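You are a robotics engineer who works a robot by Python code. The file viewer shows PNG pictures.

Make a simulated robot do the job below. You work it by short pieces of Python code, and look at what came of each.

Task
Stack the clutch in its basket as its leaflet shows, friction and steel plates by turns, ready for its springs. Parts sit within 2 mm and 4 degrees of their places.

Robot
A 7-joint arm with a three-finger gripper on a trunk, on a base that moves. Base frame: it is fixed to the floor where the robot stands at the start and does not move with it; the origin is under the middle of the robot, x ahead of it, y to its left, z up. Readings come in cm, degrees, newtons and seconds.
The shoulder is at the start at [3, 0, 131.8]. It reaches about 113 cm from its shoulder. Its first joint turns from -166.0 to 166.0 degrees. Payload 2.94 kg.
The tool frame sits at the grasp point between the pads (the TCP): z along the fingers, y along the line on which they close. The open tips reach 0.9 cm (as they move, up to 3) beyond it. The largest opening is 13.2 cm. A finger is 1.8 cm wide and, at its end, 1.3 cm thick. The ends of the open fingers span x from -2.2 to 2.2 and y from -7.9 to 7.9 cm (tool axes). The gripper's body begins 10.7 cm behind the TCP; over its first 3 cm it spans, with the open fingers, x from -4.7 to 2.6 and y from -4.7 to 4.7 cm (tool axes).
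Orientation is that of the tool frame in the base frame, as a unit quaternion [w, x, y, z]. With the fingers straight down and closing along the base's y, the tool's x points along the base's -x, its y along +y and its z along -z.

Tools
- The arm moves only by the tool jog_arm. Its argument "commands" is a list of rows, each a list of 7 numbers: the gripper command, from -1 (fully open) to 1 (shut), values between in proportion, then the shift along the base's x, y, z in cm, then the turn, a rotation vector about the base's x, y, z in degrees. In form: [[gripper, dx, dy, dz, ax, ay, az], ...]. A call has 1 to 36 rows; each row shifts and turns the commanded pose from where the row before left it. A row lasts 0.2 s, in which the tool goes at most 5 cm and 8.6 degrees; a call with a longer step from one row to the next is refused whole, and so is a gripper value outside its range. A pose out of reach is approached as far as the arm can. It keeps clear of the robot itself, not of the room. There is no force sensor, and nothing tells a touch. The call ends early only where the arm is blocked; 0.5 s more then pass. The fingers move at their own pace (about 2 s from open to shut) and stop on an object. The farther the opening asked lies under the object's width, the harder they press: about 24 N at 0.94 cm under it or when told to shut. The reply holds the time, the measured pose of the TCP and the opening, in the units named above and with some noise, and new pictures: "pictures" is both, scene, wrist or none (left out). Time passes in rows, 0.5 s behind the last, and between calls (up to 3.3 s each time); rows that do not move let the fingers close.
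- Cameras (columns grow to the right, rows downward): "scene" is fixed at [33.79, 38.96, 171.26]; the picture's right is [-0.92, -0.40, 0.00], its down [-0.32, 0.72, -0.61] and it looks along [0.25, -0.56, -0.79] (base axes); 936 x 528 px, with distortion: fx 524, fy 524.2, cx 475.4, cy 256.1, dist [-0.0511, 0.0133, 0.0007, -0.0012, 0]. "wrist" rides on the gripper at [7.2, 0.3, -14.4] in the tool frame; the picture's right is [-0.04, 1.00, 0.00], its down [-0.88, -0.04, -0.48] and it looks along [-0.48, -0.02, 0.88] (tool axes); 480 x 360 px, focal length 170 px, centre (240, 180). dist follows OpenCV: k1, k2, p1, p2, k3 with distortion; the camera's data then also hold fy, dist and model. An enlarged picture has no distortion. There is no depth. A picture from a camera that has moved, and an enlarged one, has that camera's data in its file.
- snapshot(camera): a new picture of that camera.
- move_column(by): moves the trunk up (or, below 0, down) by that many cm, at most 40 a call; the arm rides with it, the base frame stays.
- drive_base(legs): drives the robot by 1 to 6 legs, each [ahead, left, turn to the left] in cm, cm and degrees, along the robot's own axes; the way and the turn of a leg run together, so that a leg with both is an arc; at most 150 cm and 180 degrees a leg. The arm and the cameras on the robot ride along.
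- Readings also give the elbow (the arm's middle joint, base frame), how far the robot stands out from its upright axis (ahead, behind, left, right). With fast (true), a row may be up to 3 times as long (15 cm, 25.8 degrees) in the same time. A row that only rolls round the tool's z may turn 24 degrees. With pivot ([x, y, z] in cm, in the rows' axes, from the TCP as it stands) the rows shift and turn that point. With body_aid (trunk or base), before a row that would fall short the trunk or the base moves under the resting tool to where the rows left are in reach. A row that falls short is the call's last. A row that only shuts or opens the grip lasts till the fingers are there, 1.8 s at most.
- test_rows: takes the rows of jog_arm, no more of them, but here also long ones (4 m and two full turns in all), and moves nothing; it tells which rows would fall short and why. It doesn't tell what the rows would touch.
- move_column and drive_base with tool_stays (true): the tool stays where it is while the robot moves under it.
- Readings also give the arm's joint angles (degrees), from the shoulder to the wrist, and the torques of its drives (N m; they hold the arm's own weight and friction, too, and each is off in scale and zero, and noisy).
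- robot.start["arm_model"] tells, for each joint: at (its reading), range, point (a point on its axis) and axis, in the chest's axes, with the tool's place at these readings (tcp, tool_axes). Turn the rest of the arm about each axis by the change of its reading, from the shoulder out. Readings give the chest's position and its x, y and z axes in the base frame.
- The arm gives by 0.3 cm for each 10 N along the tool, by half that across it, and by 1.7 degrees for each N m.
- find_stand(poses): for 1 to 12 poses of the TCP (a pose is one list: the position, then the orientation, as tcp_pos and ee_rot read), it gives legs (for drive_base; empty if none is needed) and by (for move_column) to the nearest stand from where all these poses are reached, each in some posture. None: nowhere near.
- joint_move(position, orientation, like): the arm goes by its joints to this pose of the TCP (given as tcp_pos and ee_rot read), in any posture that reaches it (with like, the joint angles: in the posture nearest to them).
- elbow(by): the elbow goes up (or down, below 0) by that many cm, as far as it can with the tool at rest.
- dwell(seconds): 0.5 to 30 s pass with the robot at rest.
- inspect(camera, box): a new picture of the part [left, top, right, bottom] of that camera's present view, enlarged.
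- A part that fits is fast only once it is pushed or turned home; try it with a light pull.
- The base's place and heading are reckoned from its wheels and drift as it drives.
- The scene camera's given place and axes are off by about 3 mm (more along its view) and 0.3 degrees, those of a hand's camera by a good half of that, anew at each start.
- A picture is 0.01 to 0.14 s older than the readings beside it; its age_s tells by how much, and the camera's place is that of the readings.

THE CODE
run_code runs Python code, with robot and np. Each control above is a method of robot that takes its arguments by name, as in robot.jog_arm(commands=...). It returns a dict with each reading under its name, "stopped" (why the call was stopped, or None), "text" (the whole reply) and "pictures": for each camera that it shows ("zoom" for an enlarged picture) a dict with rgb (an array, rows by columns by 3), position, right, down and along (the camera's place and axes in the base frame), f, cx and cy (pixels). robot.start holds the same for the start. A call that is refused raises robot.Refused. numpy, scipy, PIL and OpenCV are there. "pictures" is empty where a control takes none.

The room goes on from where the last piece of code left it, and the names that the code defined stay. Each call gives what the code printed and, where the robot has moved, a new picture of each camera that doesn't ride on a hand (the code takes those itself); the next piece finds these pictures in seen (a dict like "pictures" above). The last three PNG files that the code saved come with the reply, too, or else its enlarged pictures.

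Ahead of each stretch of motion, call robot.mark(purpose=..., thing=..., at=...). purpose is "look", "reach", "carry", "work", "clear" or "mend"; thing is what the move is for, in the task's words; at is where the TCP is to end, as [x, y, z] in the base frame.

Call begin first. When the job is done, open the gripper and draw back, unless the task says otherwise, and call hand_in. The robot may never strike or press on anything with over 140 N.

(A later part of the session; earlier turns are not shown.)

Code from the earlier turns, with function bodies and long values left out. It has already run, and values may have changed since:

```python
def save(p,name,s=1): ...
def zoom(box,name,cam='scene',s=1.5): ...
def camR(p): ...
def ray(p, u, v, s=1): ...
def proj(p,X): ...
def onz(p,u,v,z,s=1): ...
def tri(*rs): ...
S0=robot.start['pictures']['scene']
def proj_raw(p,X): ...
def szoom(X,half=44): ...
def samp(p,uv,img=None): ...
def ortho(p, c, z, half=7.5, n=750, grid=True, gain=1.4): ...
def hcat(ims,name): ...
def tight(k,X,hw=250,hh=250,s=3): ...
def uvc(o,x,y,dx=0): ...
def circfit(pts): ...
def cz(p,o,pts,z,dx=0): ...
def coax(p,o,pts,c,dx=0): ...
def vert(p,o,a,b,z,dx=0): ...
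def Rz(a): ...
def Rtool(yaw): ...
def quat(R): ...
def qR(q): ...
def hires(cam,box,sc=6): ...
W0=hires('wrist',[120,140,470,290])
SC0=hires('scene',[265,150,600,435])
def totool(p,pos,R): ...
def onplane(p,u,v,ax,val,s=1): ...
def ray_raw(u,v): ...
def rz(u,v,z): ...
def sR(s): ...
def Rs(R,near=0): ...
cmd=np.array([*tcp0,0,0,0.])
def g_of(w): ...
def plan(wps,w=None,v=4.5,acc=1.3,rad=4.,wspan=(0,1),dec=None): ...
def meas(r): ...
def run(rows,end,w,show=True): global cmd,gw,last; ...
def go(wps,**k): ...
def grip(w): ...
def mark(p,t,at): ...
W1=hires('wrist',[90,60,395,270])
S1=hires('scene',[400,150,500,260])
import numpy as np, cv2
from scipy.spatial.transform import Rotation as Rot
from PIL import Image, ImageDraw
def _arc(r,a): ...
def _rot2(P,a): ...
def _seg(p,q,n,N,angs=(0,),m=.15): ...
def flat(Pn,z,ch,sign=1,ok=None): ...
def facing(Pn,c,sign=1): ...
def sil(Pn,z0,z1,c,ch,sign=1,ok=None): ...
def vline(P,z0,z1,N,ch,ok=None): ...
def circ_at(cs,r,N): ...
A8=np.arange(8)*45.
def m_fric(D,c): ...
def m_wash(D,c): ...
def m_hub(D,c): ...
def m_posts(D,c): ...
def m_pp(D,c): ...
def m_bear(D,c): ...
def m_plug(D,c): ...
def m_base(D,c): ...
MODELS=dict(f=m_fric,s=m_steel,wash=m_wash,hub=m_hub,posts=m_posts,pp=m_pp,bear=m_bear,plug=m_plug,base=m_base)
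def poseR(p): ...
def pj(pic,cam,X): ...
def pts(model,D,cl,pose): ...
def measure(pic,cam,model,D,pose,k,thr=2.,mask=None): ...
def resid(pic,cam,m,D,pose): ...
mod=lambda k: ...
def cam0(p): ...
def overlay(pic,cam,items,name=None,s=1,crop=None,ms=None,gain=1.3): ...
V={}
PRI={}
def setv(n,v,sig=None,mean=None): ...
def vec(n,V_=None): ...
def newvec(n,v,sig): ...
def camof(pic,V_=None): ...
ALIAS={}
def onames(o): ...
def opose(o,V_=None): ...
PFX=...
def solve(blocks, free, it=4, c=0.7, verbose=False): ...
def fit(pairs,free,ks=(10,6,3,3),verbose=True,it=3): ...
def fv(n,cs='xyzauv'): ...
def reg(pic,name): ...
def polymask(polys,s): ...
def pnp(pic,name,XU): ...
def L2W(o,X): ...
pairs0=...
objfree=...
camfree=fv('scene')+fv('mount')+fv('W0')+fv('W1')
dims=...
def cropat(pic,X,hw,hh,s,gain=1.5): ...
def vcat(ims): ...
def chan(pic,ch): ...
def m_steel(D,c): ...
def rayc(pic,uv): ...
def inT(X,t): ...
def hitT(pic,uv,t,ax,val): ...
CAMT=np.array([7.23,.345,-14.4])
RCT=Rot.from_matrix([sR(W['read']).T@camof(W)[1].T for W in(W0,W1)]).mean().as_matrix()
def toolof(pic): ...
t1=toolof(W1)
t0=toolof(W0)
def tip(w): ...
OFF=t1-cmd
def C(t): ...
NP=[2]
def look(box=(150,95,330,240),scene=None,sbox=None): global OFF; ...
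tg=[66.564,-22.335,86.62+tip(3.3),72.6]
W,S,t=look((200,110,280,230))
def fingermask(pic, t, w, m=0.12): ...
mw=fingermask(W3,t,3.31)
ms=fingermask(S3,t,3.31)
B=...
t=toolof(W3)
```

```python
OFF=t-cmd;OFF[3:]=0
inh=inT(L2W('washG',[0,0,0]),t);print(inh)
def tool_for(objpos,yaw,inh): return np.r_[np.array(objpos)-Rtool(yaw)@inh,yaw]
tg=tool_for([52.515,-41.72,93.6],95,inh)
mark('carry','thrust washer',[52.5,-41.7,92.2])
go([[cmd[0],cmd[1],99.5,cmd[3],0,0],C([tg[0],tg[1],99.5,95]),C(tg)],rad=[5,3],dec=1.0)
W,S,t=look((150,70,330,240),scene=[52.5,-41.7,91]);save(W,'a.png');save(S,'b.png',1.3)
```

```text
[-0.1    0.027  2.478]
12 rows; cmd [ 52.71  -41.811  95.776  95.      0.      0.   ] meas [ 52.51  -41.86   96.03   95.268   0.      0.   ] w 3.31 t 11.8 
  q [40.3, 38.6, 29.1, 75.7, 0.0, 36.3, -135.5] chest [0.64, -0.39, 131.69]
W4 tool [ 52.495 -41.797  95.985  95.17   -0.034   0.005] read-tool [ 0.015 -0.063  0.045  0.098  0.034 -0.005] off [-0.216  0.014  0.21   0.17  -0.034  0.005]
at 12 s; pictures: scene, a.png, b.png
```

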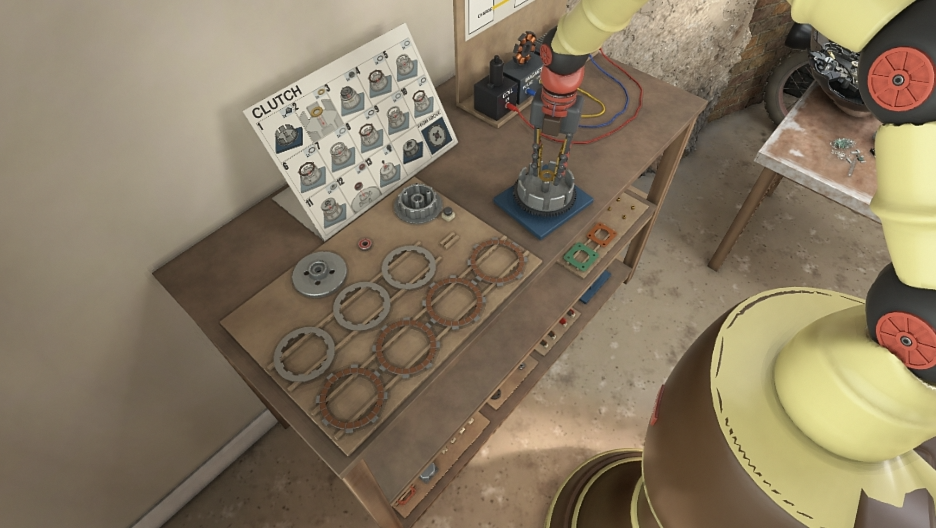

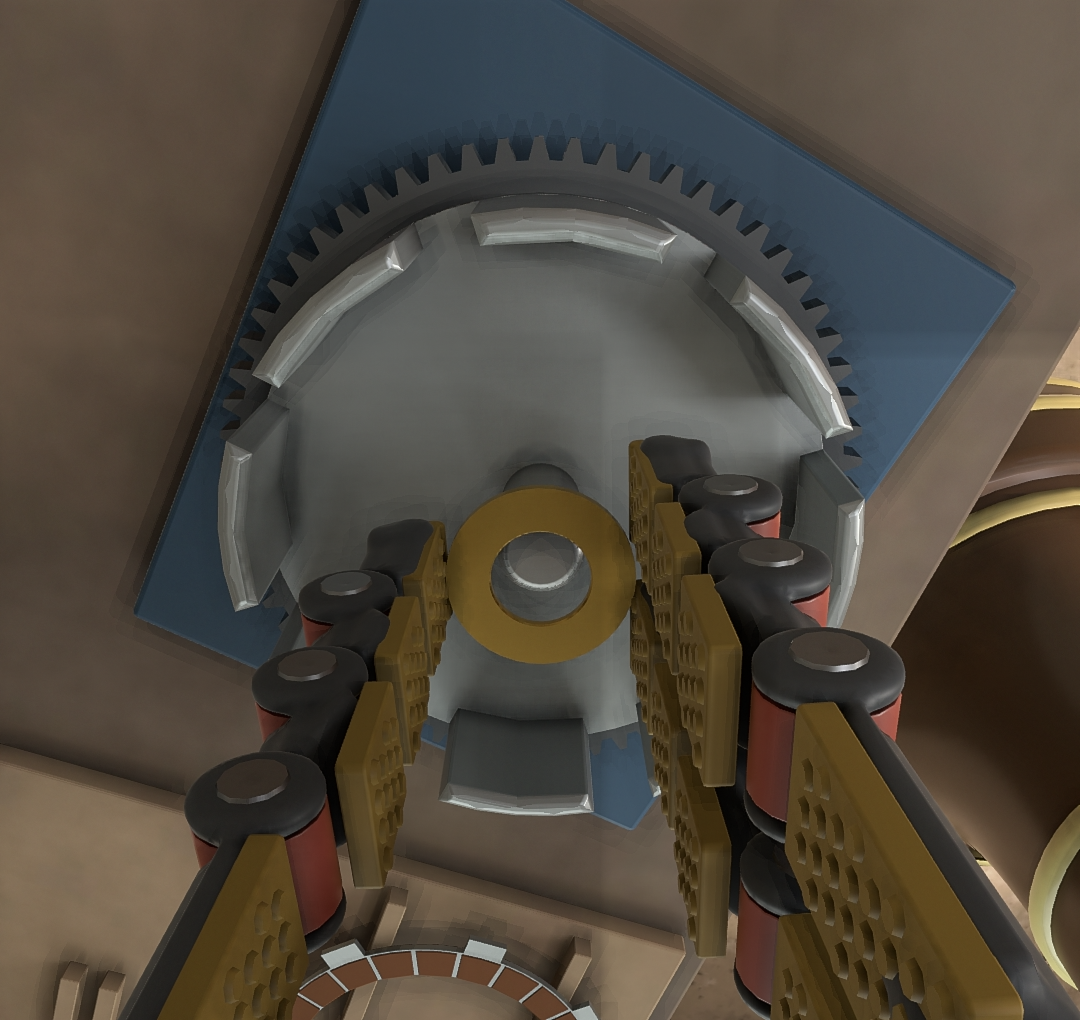

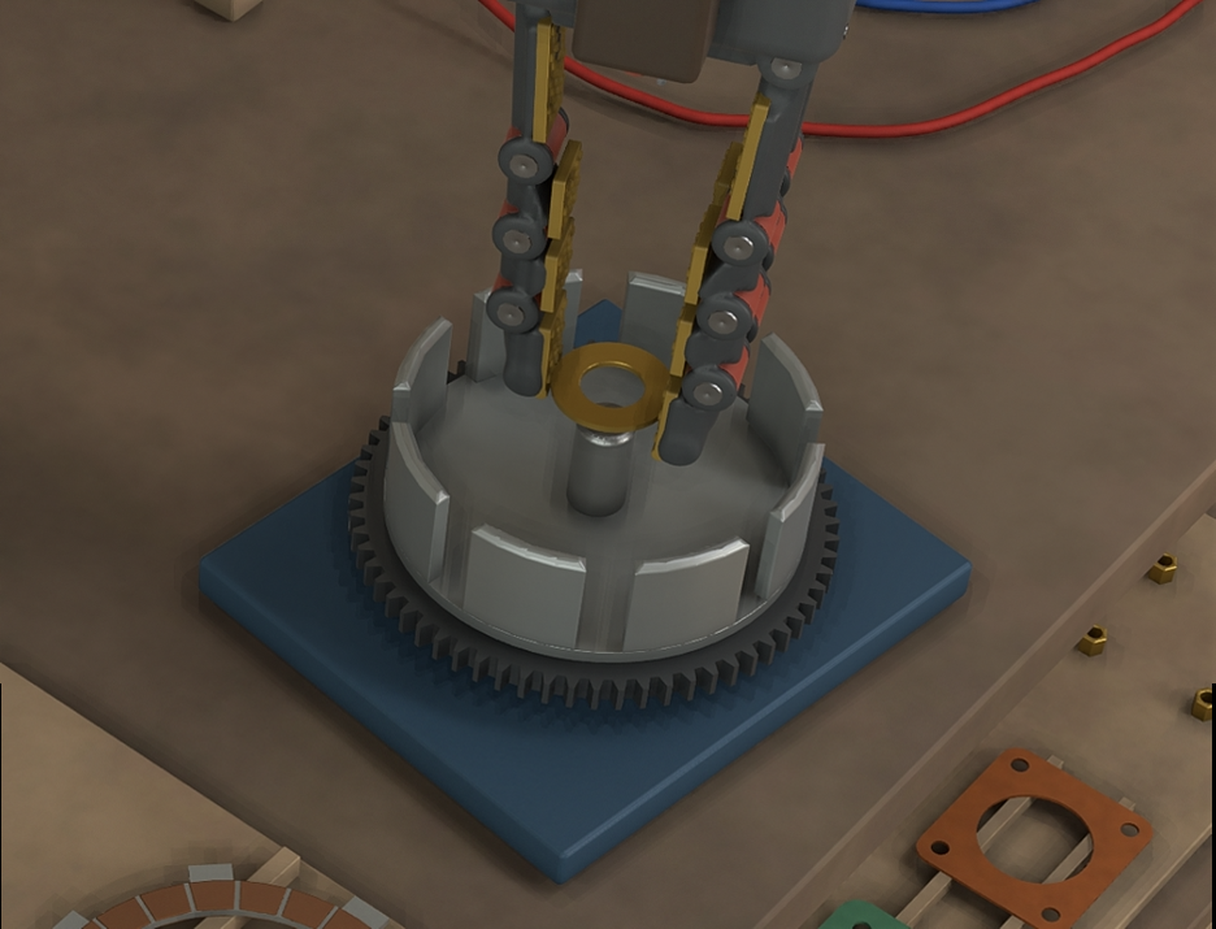

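```python
def m_base(D,c):
    a,b=D['k_a'],D['k_b'];E=[]
    for p,q,n in(((a,-b),(a,b),(1,0)),((-a,-b),(-a,b),(-1,0)),((-a,b),(a,b),(0,1)),((-a,-b),(a,-b),(0,-1))):
        Pn=_seg(p,q,n,50,(0,),.03)
        ok=np.min([np.linalg.norm(Pn[0]+(c[:2]-Pn[0])*h/(c[2]+5.7),axis=1)-r for h,r in((1,7.1),(1.5,7.1),(2,7.1),(3,6.2),(4,6.2),(5.7,6.2),(6.5,6.2))],0)>0
        dn=((c[:2]-Pn[0])*Pn[1]).sum(1);ok&=~((dn>0)&(dn<10))
        E.append(sil(Pn,-D['k_z0'],-D['k_z1'],c,'+RB',1,ok))
    return E
def m_shaft(D,c):
    R=D['k_rs'];az=np.degrees(np.arctan2(c[1],c[0]))
    E=[flat(_arc(R,az+np.linspace(-70,70,15)),-D['k_zf'],'+L'),flat(_arc(R,az+180+np.linspace(-70,70,15)),-D['k_zs'],'aL')]
    d=np.degrees(np.arccos(R/np.linalg.norm(c[:2])))
    E.append(vline(_arc(R,[az-d,az+d])[0],-2.8,-.5,12,'aL'))
    return E
def m_wall(D,c):
    E=[];hs=D['k_hs']
    for s in(1,-1):
        for r,sg in((D['k_ri'],-1),(D['k_ro'],1)):
            P=np.vstack([_rot2(np.array([[r,s*hs]]),a) for a in A8]);nr=np.vstack([_rot2(np.array([[sg,0.]]),a) for a in A8]);nt=np.vstack([_rot2(np.array([[0.,-s]]),a) for a in A8])
            v=c[:2]-P;ok=((v*nr).sum(1)>0)|((v*nt).sum(1)>0)
            E.append(vline(P,-1.6,-.5,6,'aL',ok))
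    Pn=_arc(D['k_ro2'],(A8[:,None]+np.array([10,14,18,27,31,35])).ravel())
    E.append(flat(Pn,-D['k_zw'],'+RB',1,((c[:2]-Pn[0])*Pn[1]).sum(1)<-2))
    return E
MODELS.update(base=m_base,shaft=m_shaft,wall=m_wall)
for k,v in dict(k_rs=.85,k_zf=3.25,k_zs=.25,k_hs=.7,k_ri=5.52,k_ro=5.97,k_ro2=6.0,k_zw=.3).items():setv(k,v,.2)
mw=fingermask(W4,t,3.31);ms=fingermask(S4,t,3.31)
newvec('washH',[*(t[:3]+sR(t)@inh),0,0,0],[1,1,1,1,3,3])
B,sd=fit([(W4,'base','base',mw),(W4,'f1','f',mw)],fv('W4'),ks=(12,6,3))
B,sd=fit([(W4,'washH','wash',mw),(S4,'washH','wash',ms)],fv('washH','xyzuv'),ks=(10,6,3))
print(vec('W4'),opose('washH'));t=toolof(W4);print(t,inT(L2W('washH',[0,0,0]),t))
it=[(m,opose('base')) for m in('base','shaft','wall')]
overlay(W4,camof(W4),it+[('wash',opose('washH'))],'a.png',s=1.3,crop=[100,100,950,860]);overlay(SC0,camof(SC0),it[1:],'b.png',s=3.5,crop=True)
```

```text
W4 base base 104 104 0.07
    W4 f1 f 70 67 0.15
    W4 washH wash 77 76 0.2
    S4 washH wash 70 69 0.11
[-0.066 -0.014 -0.088 -0.037 -0.008  0.001] [ 52.525 -41.758  93.549   0.      0.163  -0.036]
[ 52.561 -41.857  96.051  95.175  -0.072   0.01 ] [-0.105  0.026  2.502]
at 12 s; pictures: a.png, b.png
```

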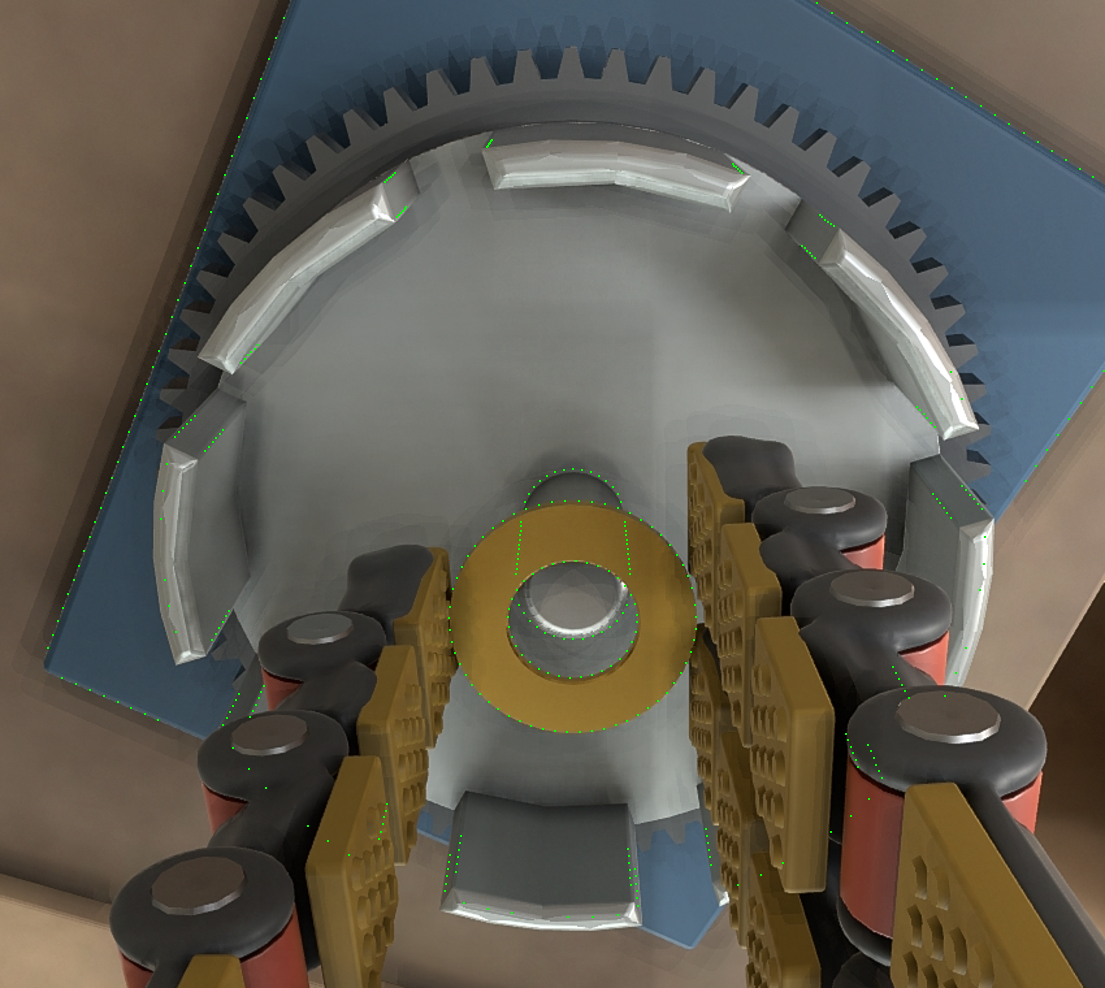

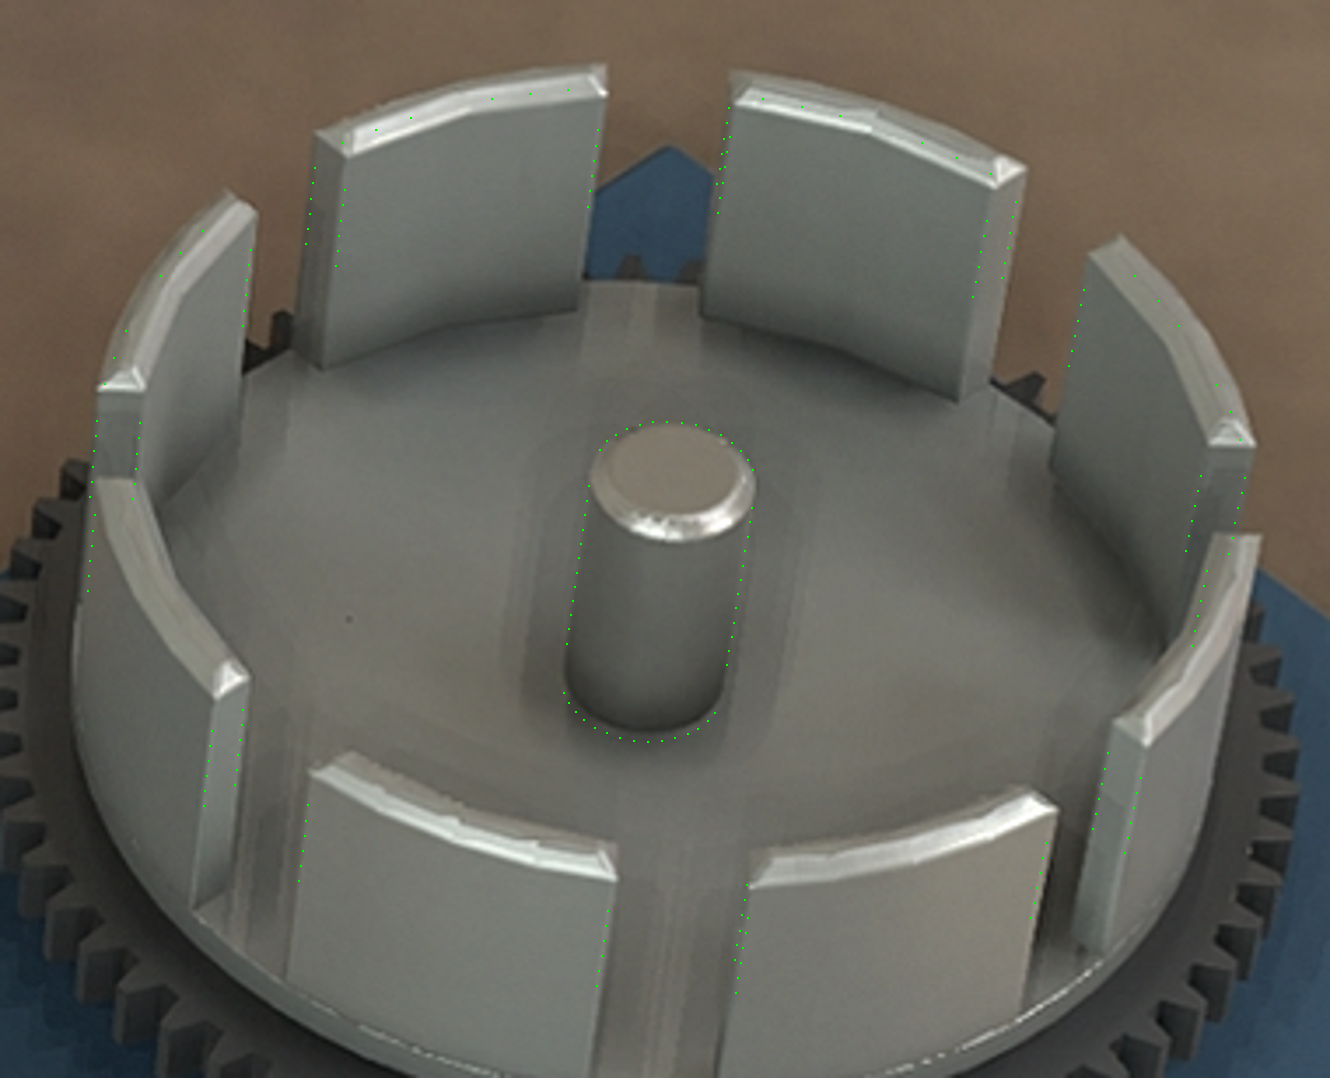

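```python
newvec('bask',opose('base'),[1,1,1,3,1,1]);V['k_zf']=3.05;V['k_zw']=0.0
mw4=fingermask(W4,t,3.31)
def washmask(pic,o,m0,R=1.8):
    def f(X,uv):
        c=camof(pic)[0];p=opose(o);Q=X+(c-X)*((p[2]+.1-X[:,2])/(c[2]-X[:,2]))[:,None];d=np.linalg.norm(Q[:,:2]-p[:2],axis=1)
        return m0(X,uv)|((d<R)&(d>.8))
    return f
mw4b=washmask(W4,'washH',mw4)
extra=[(SC0,'bask','wall'),(SC0,'bask','shaft'),(W0,'bask','wall'),(W0,'bask','shaft'),(W4,'bask','wall',mw4b),(W4,'bask','shaft',mw4b)]
kd=['k_rs','k_zf','k_zs','k_hs','k_ri','k_ro','k_zw']
fit(extra,fv('bask','xya')+kd,ks=(5,3),verbose=False)
allp=pairs0+extra+[(W4,'base','base',mw4),(W4,'f1','f',mw4),(W4,'washH','wash',mw4),(S4,'washH','wash',ms)]
B,sd=fit(allp,objfree+camfree+dims+fv('W4')+fv('bask','xya')+kd+fv('washH','xyzuv'),ks=(3,2.5),verbose=False)
for b in B[-10:]:
    r_=resid(b[0],camof(b[0]),b[2],V,opose(b[1]));print(b[0]['name'],b[2]['model'],len(r_),np.median(abs(r_)).round(2))
print({k:round(float(V[k]),3) for k in kd+['k_z0','k_z1','w_Ri','w_Ro','s_Ro']})
for n in['scene','mount','W0','W1','W4']:print(n,vec(n))
for k in['base','bask','washH','f1','hub']:print(k,opose(k))
cams=[camof(SC0)]
o=overlay(SC0,camof(SC0),[(m,opose('bask')) for m in('shaft','wall')],'b.png',s=3.5,crop=True)
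i1,oo1=cropat(W4,L2W('bask',_rot2(np.array([[5.8,0]]),-45)[0].tolist()+[0]),70,70,6);i2,oo2=cropat(SC0,L2W('bask',_rot2(np.array([[5.8,0]]),-45)[0].tolist()+[0]),50,50,8);hcat([i1,i2],'a.png');print(oo1,oo2)
```

```text
SC0 wall 141 0.3
SC0 shaft 46 0.17
W0 wall 149 0.27
W0 shaft 42 0.11
W4 wall 88 0.23
W4 shaft 13 0.04
W4 base 104 0.05
W4 f 74 0.13
W4 wash 77 0.12
S4 wash 70 0.08
{'k_rs': 0.84, 'k_zf': 3.184, 'k_zs': 0.345, 'k_hs': 0.662, 'k_ri': 5.504, 'k_ro': 6.006, 'k_zw': 0.022, 'k_z0': 7.043, 'k_z1': 5.894, 'w_Ri': 0.897, 'w_Ro': 1.684, 's_Ro': 5.388}
scene [ 0.142 -0.146  0.067  0.214  0.029  0.139]
mount [ 0.061 -0.023  0.032 -0.232  0.082 -0.072]
W0 [ 0.022 -0.024  0.071  0.049  0.04  -0.005]
W1 [ 0.036 -0.008 -0.014 -0.104  0.002 -0.008]
W4 [-0.037  0.024 -0.051 -0.025 -0.014 -0.013]
base [ 52.444 -41.698  92.55  -25.199   0.      0.   ]
bask [ 52.449 -41.698  92.55  -25.182   0.      0.   ]
washH [ 52.457 -41.736  93.482   0.      0.227   0.034]
f1 [ 55.159 -21.097  86.898 -17.443   0.      0.   ]
hub [ 77.206 -28.803  86.16   27.11    0.      0.   ]
(np.int64(365), np.int64(170), 6) (np.int64(1629), np.int64(18), 8)
at 12 s; pictures: b.png, a.png
```

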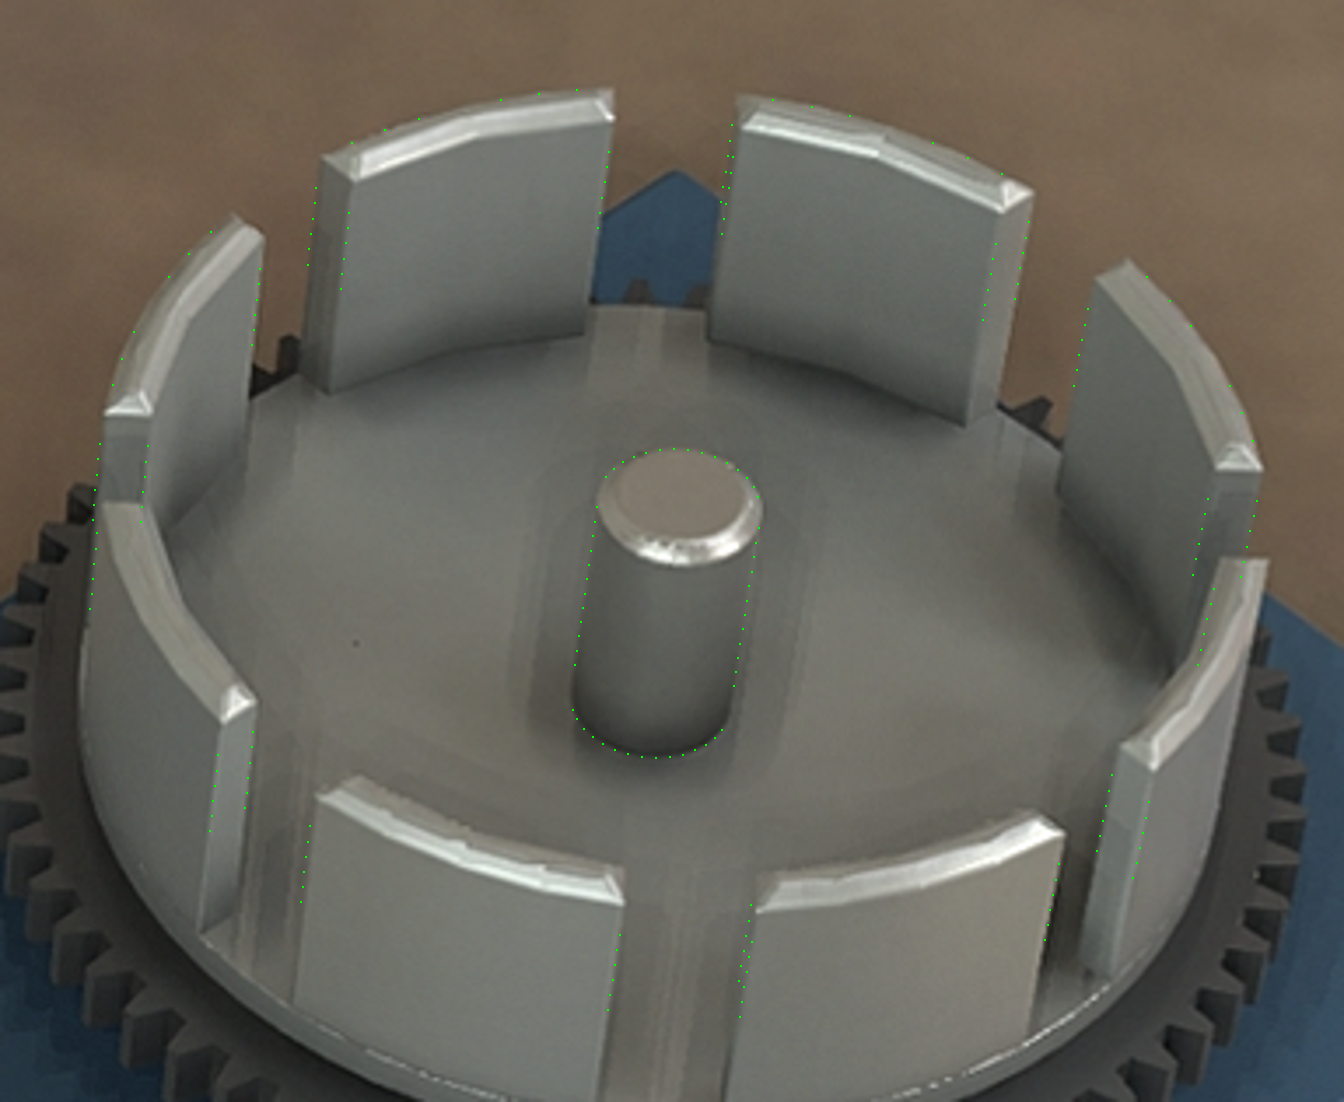

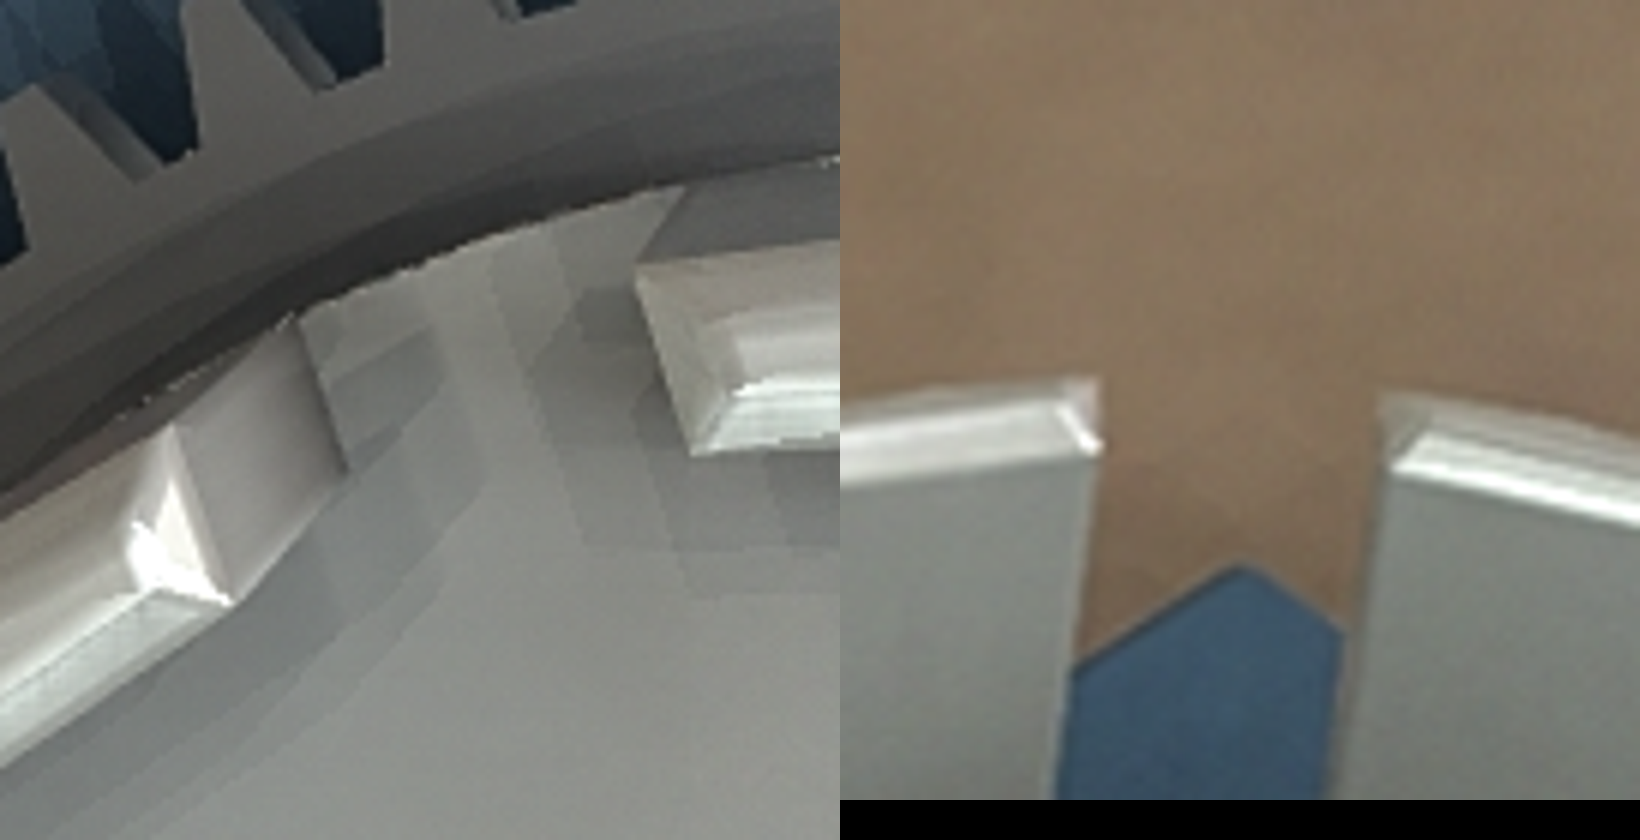

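```python
for n,a,b in (('shoulder',(229,603),(260,448)),('ridge',(160,592),(220,402)),('shoulder2',(692,457),(552,470)),('ridge2',(742,388),(588,428))):
    X,e=tri(rayc(W4,uvc(oo1,*a)),rayc(SC0,uvc(oo2,*b)));print(n,poseR(opose('bask')).T@(X-opose('bask')[:3]),X[2],e)
AX=np.array([52.446,-41.698]);BY=-25.19
RCT=Rot.from_matrix([sR(W['read']).T@camof(W)[1].T for W in(W0,W1,W4)]).mean().as_matrix()
print(toolof(W4),toolof(W4)-cmd)
d=AX-opose('washH')[:2]
mark('carry','thrust washer',[52.5,-41.8,92.3])
go([cmd+[d[0],d[1],-.6,0,0,0],cmd+[d[0],d[1],-3.68,0,0,0]],v=.8,acc=.5,dec=.4,rad=.3)
W,S,t=look((150,70,330,240),scene=[52.5,-41.7,91]);hcat([Image.fromarray(W['rgb']).crop((250,250,850,850)),Image.fromarray(S['rgb']).crop((230,100,730,600))],'a.png')
```

```text
shoulder [ 4.377 -3.437 -0.047] 92.50289879657917 [0.008, 0.008]
ridge [ 4.572 -3.387  0.121] 92.67125784840093 [0.022, 0.022]
shoulder2 [ 3.406 -4.37  -0.07 ] 92.47977684391002 [0.021, 0.021]
ridge2 [ 3.381 -4.592  0.069] 92.6186732464725 [0.0, 0.0]
[ 52.489 -41.819  95.972  95.201  -0.048   0.019] [-0.221 -0.008  0.196  0.201 -0.048  0.019]
7 rows; cmd [ 52.699 -41.773  92.096  95.      0.      0.   ] meas [ 52.54  -41.76   92.18   95.106   0.      0.   ] w 3.29 t 13.7 
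  q [40.2, 42.0, 30.0, 73.9, 0.0, 33.8, -135.4] chest [0.67, -0.41, 131.69]
W5 tool [ 52.432 -41.883  92.227  95.169   0.05   -0.042] read-tool [ 0.108  0.123 -0.047 -0.063 -0.05   0.042] off [-0.267 -0.111  0.131  0.169  0.05  -0.042]
at 14 s; pictures: scene, a.png
```

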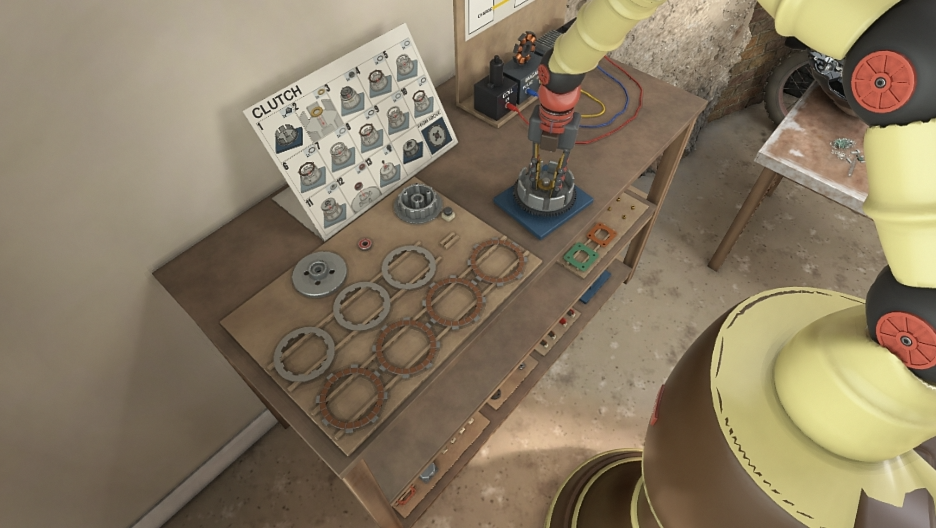

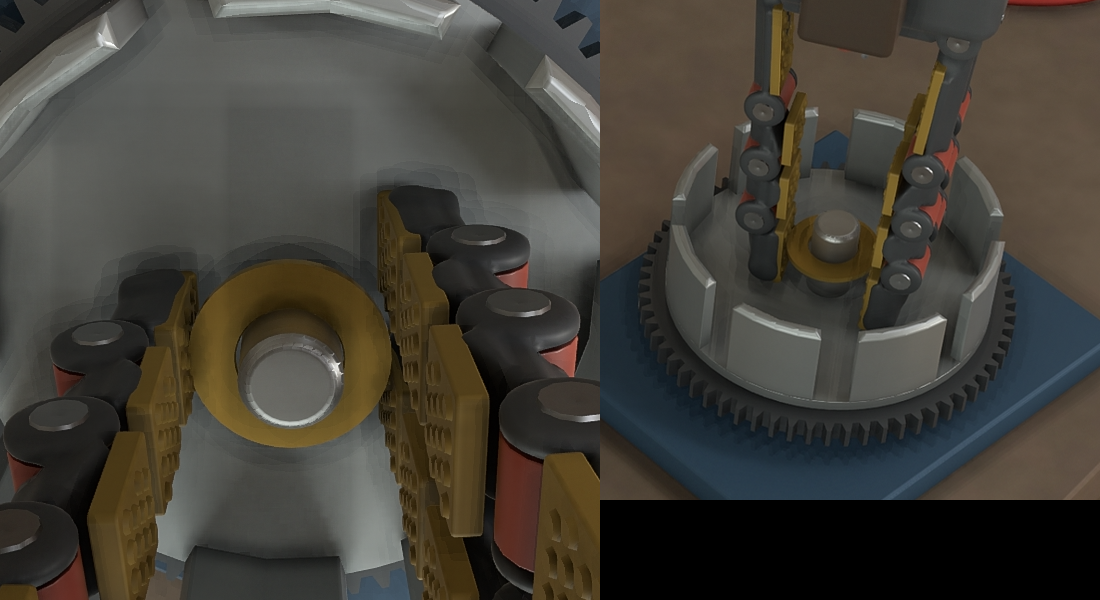

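```python
def locate(W,objs,w=None,ks=(14,7,3),verbose=True,extra=None):
    global OFF
    m=fingermask(W,toolof(W),W['w'] if w is None else w)
    if extra: m0=m; m=lambda X,uv:m0(X,uv)|extra(X,uv)
    B,sd=fit([(W,o,'base' if o=='base' else 'wall' if o=='bask' else mod(o),m) for o in objs],fv(W['name']),ks=ks,verbose=verbose)
    t=toolof(W);OFF=t-cmd;print(W['name'],vec(W['name']),'tool',t,'off',OFF,'read-tool',W['read']-t);return t
t=locate(W5,['base','f1'])
newvec('washI',[*AX,90.9,0,0,0],[1,1,1,1,20,20])
mw=fingermask(W5,t,3.3);ms=fingermask(S5,t,3.3)
def m_wo(D,c): return m_wash(D,c)[:1]
MODELS['wo']=m_wo;PFX['wo']='w_'
B,sd=fit([(W5,'washI','wo',mw),(S5,'washI','wo',ms)],fv('washI','xyzuv'),ks=(14,10,6,3))
print(opose('washI'),inT(opose('washI')[:3],t))
hcat([overlay(W5,camof(W5),[('wash',opose('washI')),('shaft',opose('bask'))],s=700,crop=True),overlay(S5,camof(S5),[('wash',opose('washI')),('shaft',opose('bask'))],s=700,crop=True)],'a.png')
```

```text
W5 base base 79 79 0.05
W5 [-0.065  0.161  0.054  0.017 -0.044 -0.035] tool [ 52.477 -41.71   92.258  95.159   0.065   0.013] off [-0.222  0.063  0.162  0.159  0.065  0.013] read-tool [ 0.063 -0.05  -0.078 -0.053 -0.065 -0.013]
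    W5 washI wo 38 38 0.14
    S5 washI wo 27 25 0.14
[ 52.462 -41.649  91.064   0.      0.222   0.595] [-0.061  0.009  1.194]
at 14 s; pictures: a.png
```

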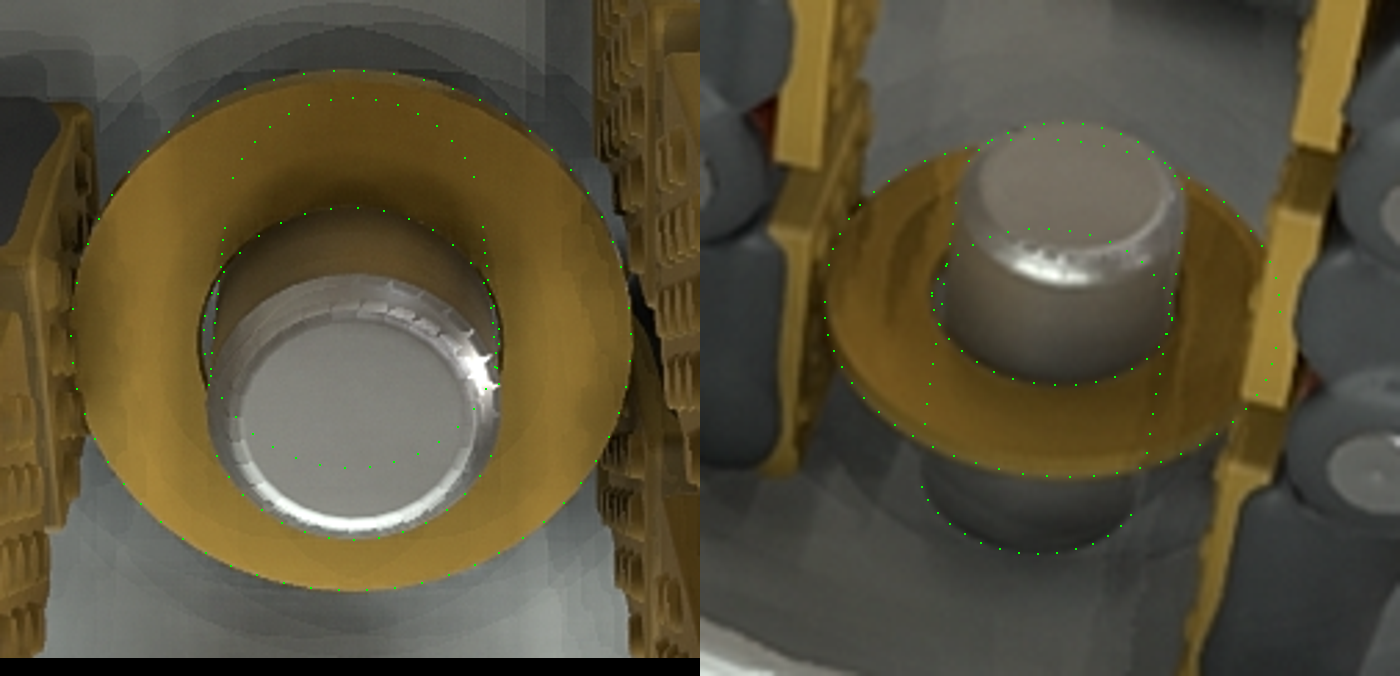

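```python
mark('clear','thrust washer',t)
grip(4.4)
Sx=reg(hires('scene',[480,140,610,225]),'Sx');Wx=hires('wrist',[200,110,280,200])
hcat([overlay(Sx,camof(Sx),[('wo',np.r_[AX,89.37,0,0,0])],s=700,crop=[300,100,640,440]),Image.fromarray(Wx['rgb'])],'a.png')
```

```text
1 rows; cmd [ 52.699 -41.773  92.096  95.      0.      0.   ] meas [ 52.49  -41.78   92.17   95.106   0.077   0.085] w 4.42 t 14.7 
  q [40.2, 42.0, 30.0, 73.9, 0.1, 33.9, -135.4] chest [0.67, -0.41, 131.69]
at 15 s; pictures: scene, a.png
```

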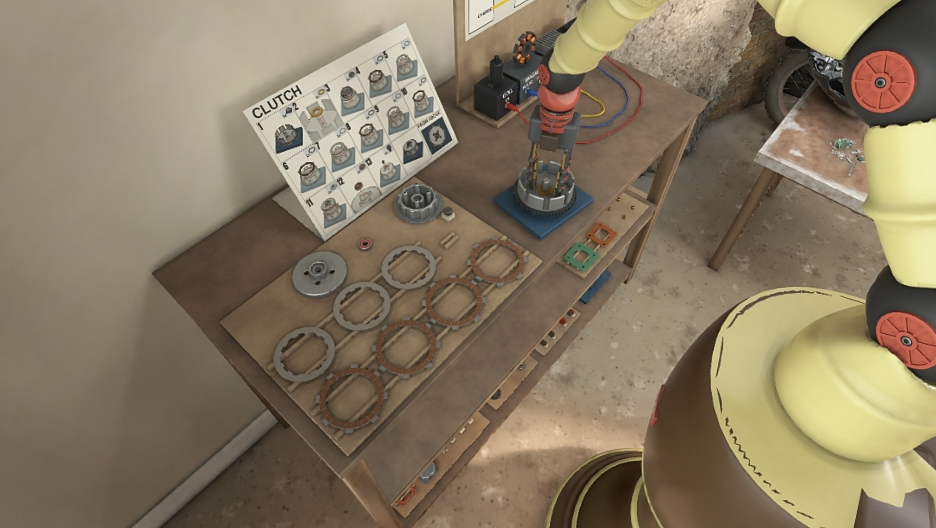

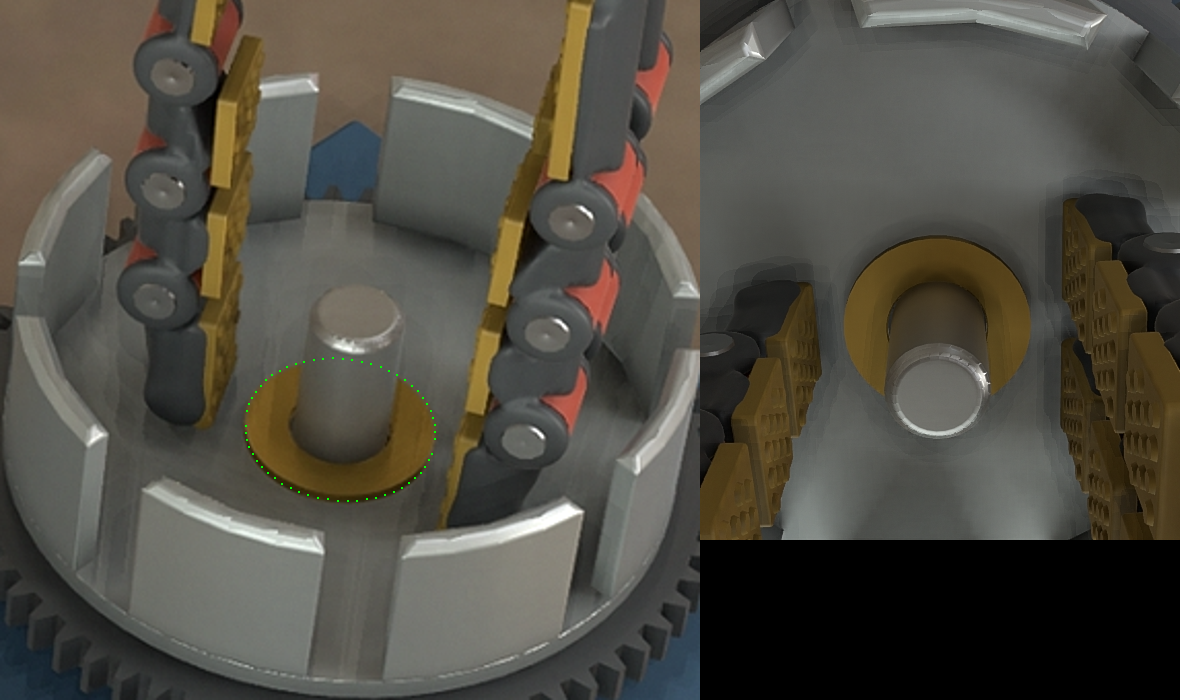

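```python
hp=opose('hub');OFF[3:]=0
tg=[hp[0],hp[1],90.4+tip(9.4),hp[3]+60]
mark('reach','hub',[hp[0],hp[1],90.6])
go([cmd+[0,0,7,0,0,0],C([tg[0],tg[1],99,tg[3]]),C(tg)],w=9.4,rad=[3.5,4],wspan=(.25,.8),dec=1.0)
W,S,t=look((140,70,340,250));
t=locate(W6,['hub','plug','s1','bear'])
overlay(W6,camof(W6),[('hub',hp),('s',opose('s1'))],'a.png');save(S6,'b.png',1.3)
```

```text
13 rows; cmd [ 77.428 -28.866  92.433  87.11    0.      0.   ] meas [ 77.42  -28.96   92.65   87.083   0.004   0.162] w 9.44 t 17.9 
  q [21.3, 65.1, 15.2, 45.5, 0.0, 53.9, -108.4] chest [0.98, -0.23, 131.59]
W6 tool [ 77.167 -28.959  92.423  87.17    0.102   0.093] read-tool [ 0.253 -0.001  0.227 -0.087 -0.098  0.069] off [-0.261 -0.093 -0.01   0.06   0.102  0.093]
    W6 hub hub 106 103 0.46
    W6 s1 s 76 23 2.05
    W6 bear bear 96 90 0.56
W6 [-0.02   0.077 -0.152  0.133  0.069  0.283] tool [ 77.211 -28.934  92.61   87.387   0.217  -0.114] off [-0.217 -0.068  0.177  0.277  0.217 -0.114] read-tool [ 0.209 -0.026  0.04  -0.304 -0.212  0.276]
at 18 s; pictures: scene, a.png, b.png
```

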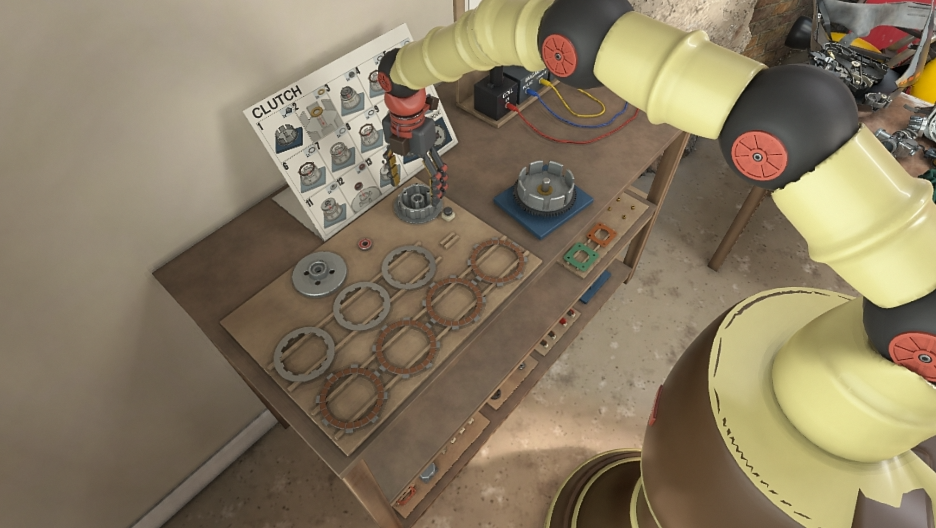

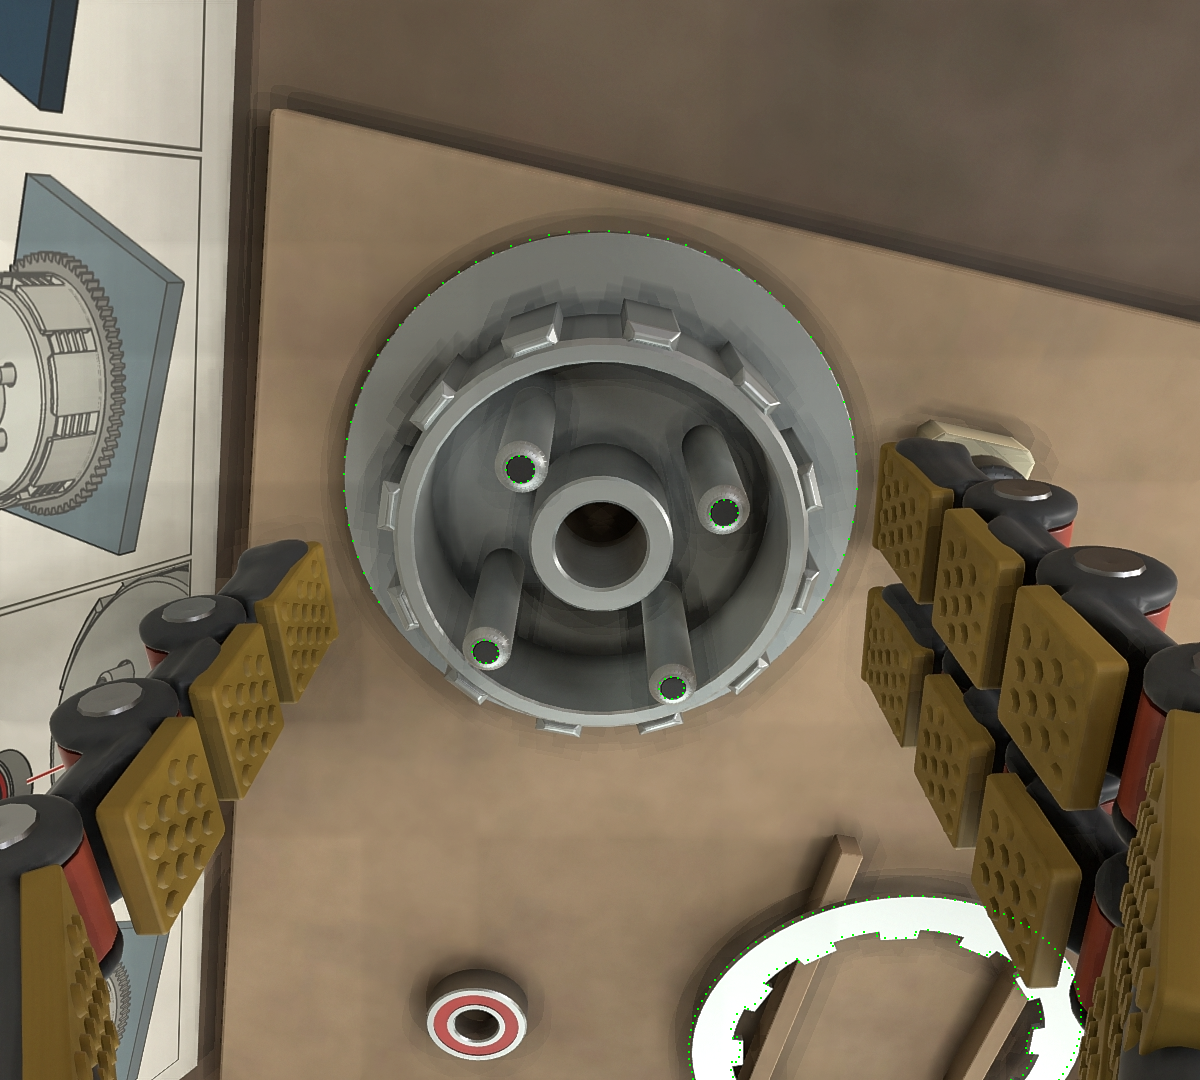

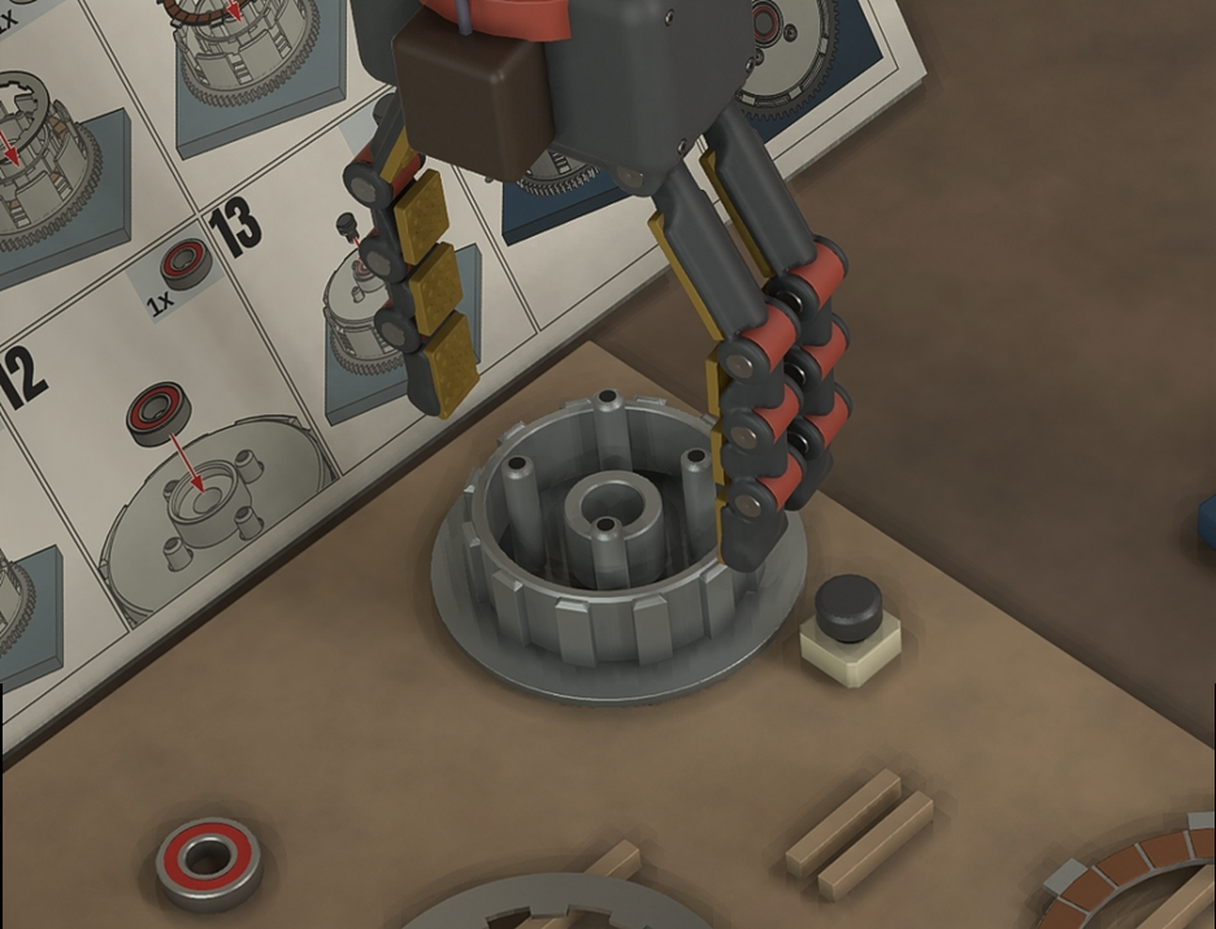

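```python
del ALIAS['bear.z'];V['bear.z']=V['tray.z'];PRI['bear.z']=(86.2,1)
m6=fingermask(W6,t,9.44)
p6=[(W6,'hub','hub',m6),(W6,'s1','s',m6),(W6,'bear','bear',m6),(SC0,'bear','bear')]
B,sd=fit(p6,fv('W6')+fv('bear','xyz')+['b_Ro','b_Ri'],ks=(6,4,3))
t=toolof(W6);OFF=t-cmd;print(vec('W6'),t,OFF,opose('bear'),V['tray.z'])
def hubl(X): p=opose('hub');return poseR(p).T@(X-p[:3])
i1,oo1=cropat(W6,L2W('hub',[0,3.9,2.6]),90,50,7);i2,oo2=cropat(SC0,L2W('hub',[0,3.9,2.6]),63,35,10);vcat([i1,i2]).save('a.png');print(oo1,oo2)
i1,oo3=cropat(W6,L2W('hub',[0,0,2.5]),90,90,4);i2,oo4=cropat(SC0,L2W('hub',[0,0,2.5]),60,60,6);hcat([i1,i2],'b.png');print(oo3,oo4)
```

```text
W6 hub hub 106 106 0.14
    W6 s1 s 73 73 0.09
    W6 bear bear 96 96 0.16
    SC0 bear bear 96 96 0.09
[-0.048  0.165 -0.111 -0.14   0.03  -0.011] [ 77.229 -28.907  92.581  87.147  -0.039   0.085] [-0.199 -0.042  0.148  0.037 -0.039  0.085] [ 82.048 -14.32   86.065   0.      0.      0.   ] 86.1597869895997
(np.int64(612), np.int64(647), 7) (np.int64(853), np.int64(330), 10)
(np.int64(510), np.int64(456), 4) (np.int64(857), np.int64(228), 6)
at 18 s; pictures: a.png, b.png
```

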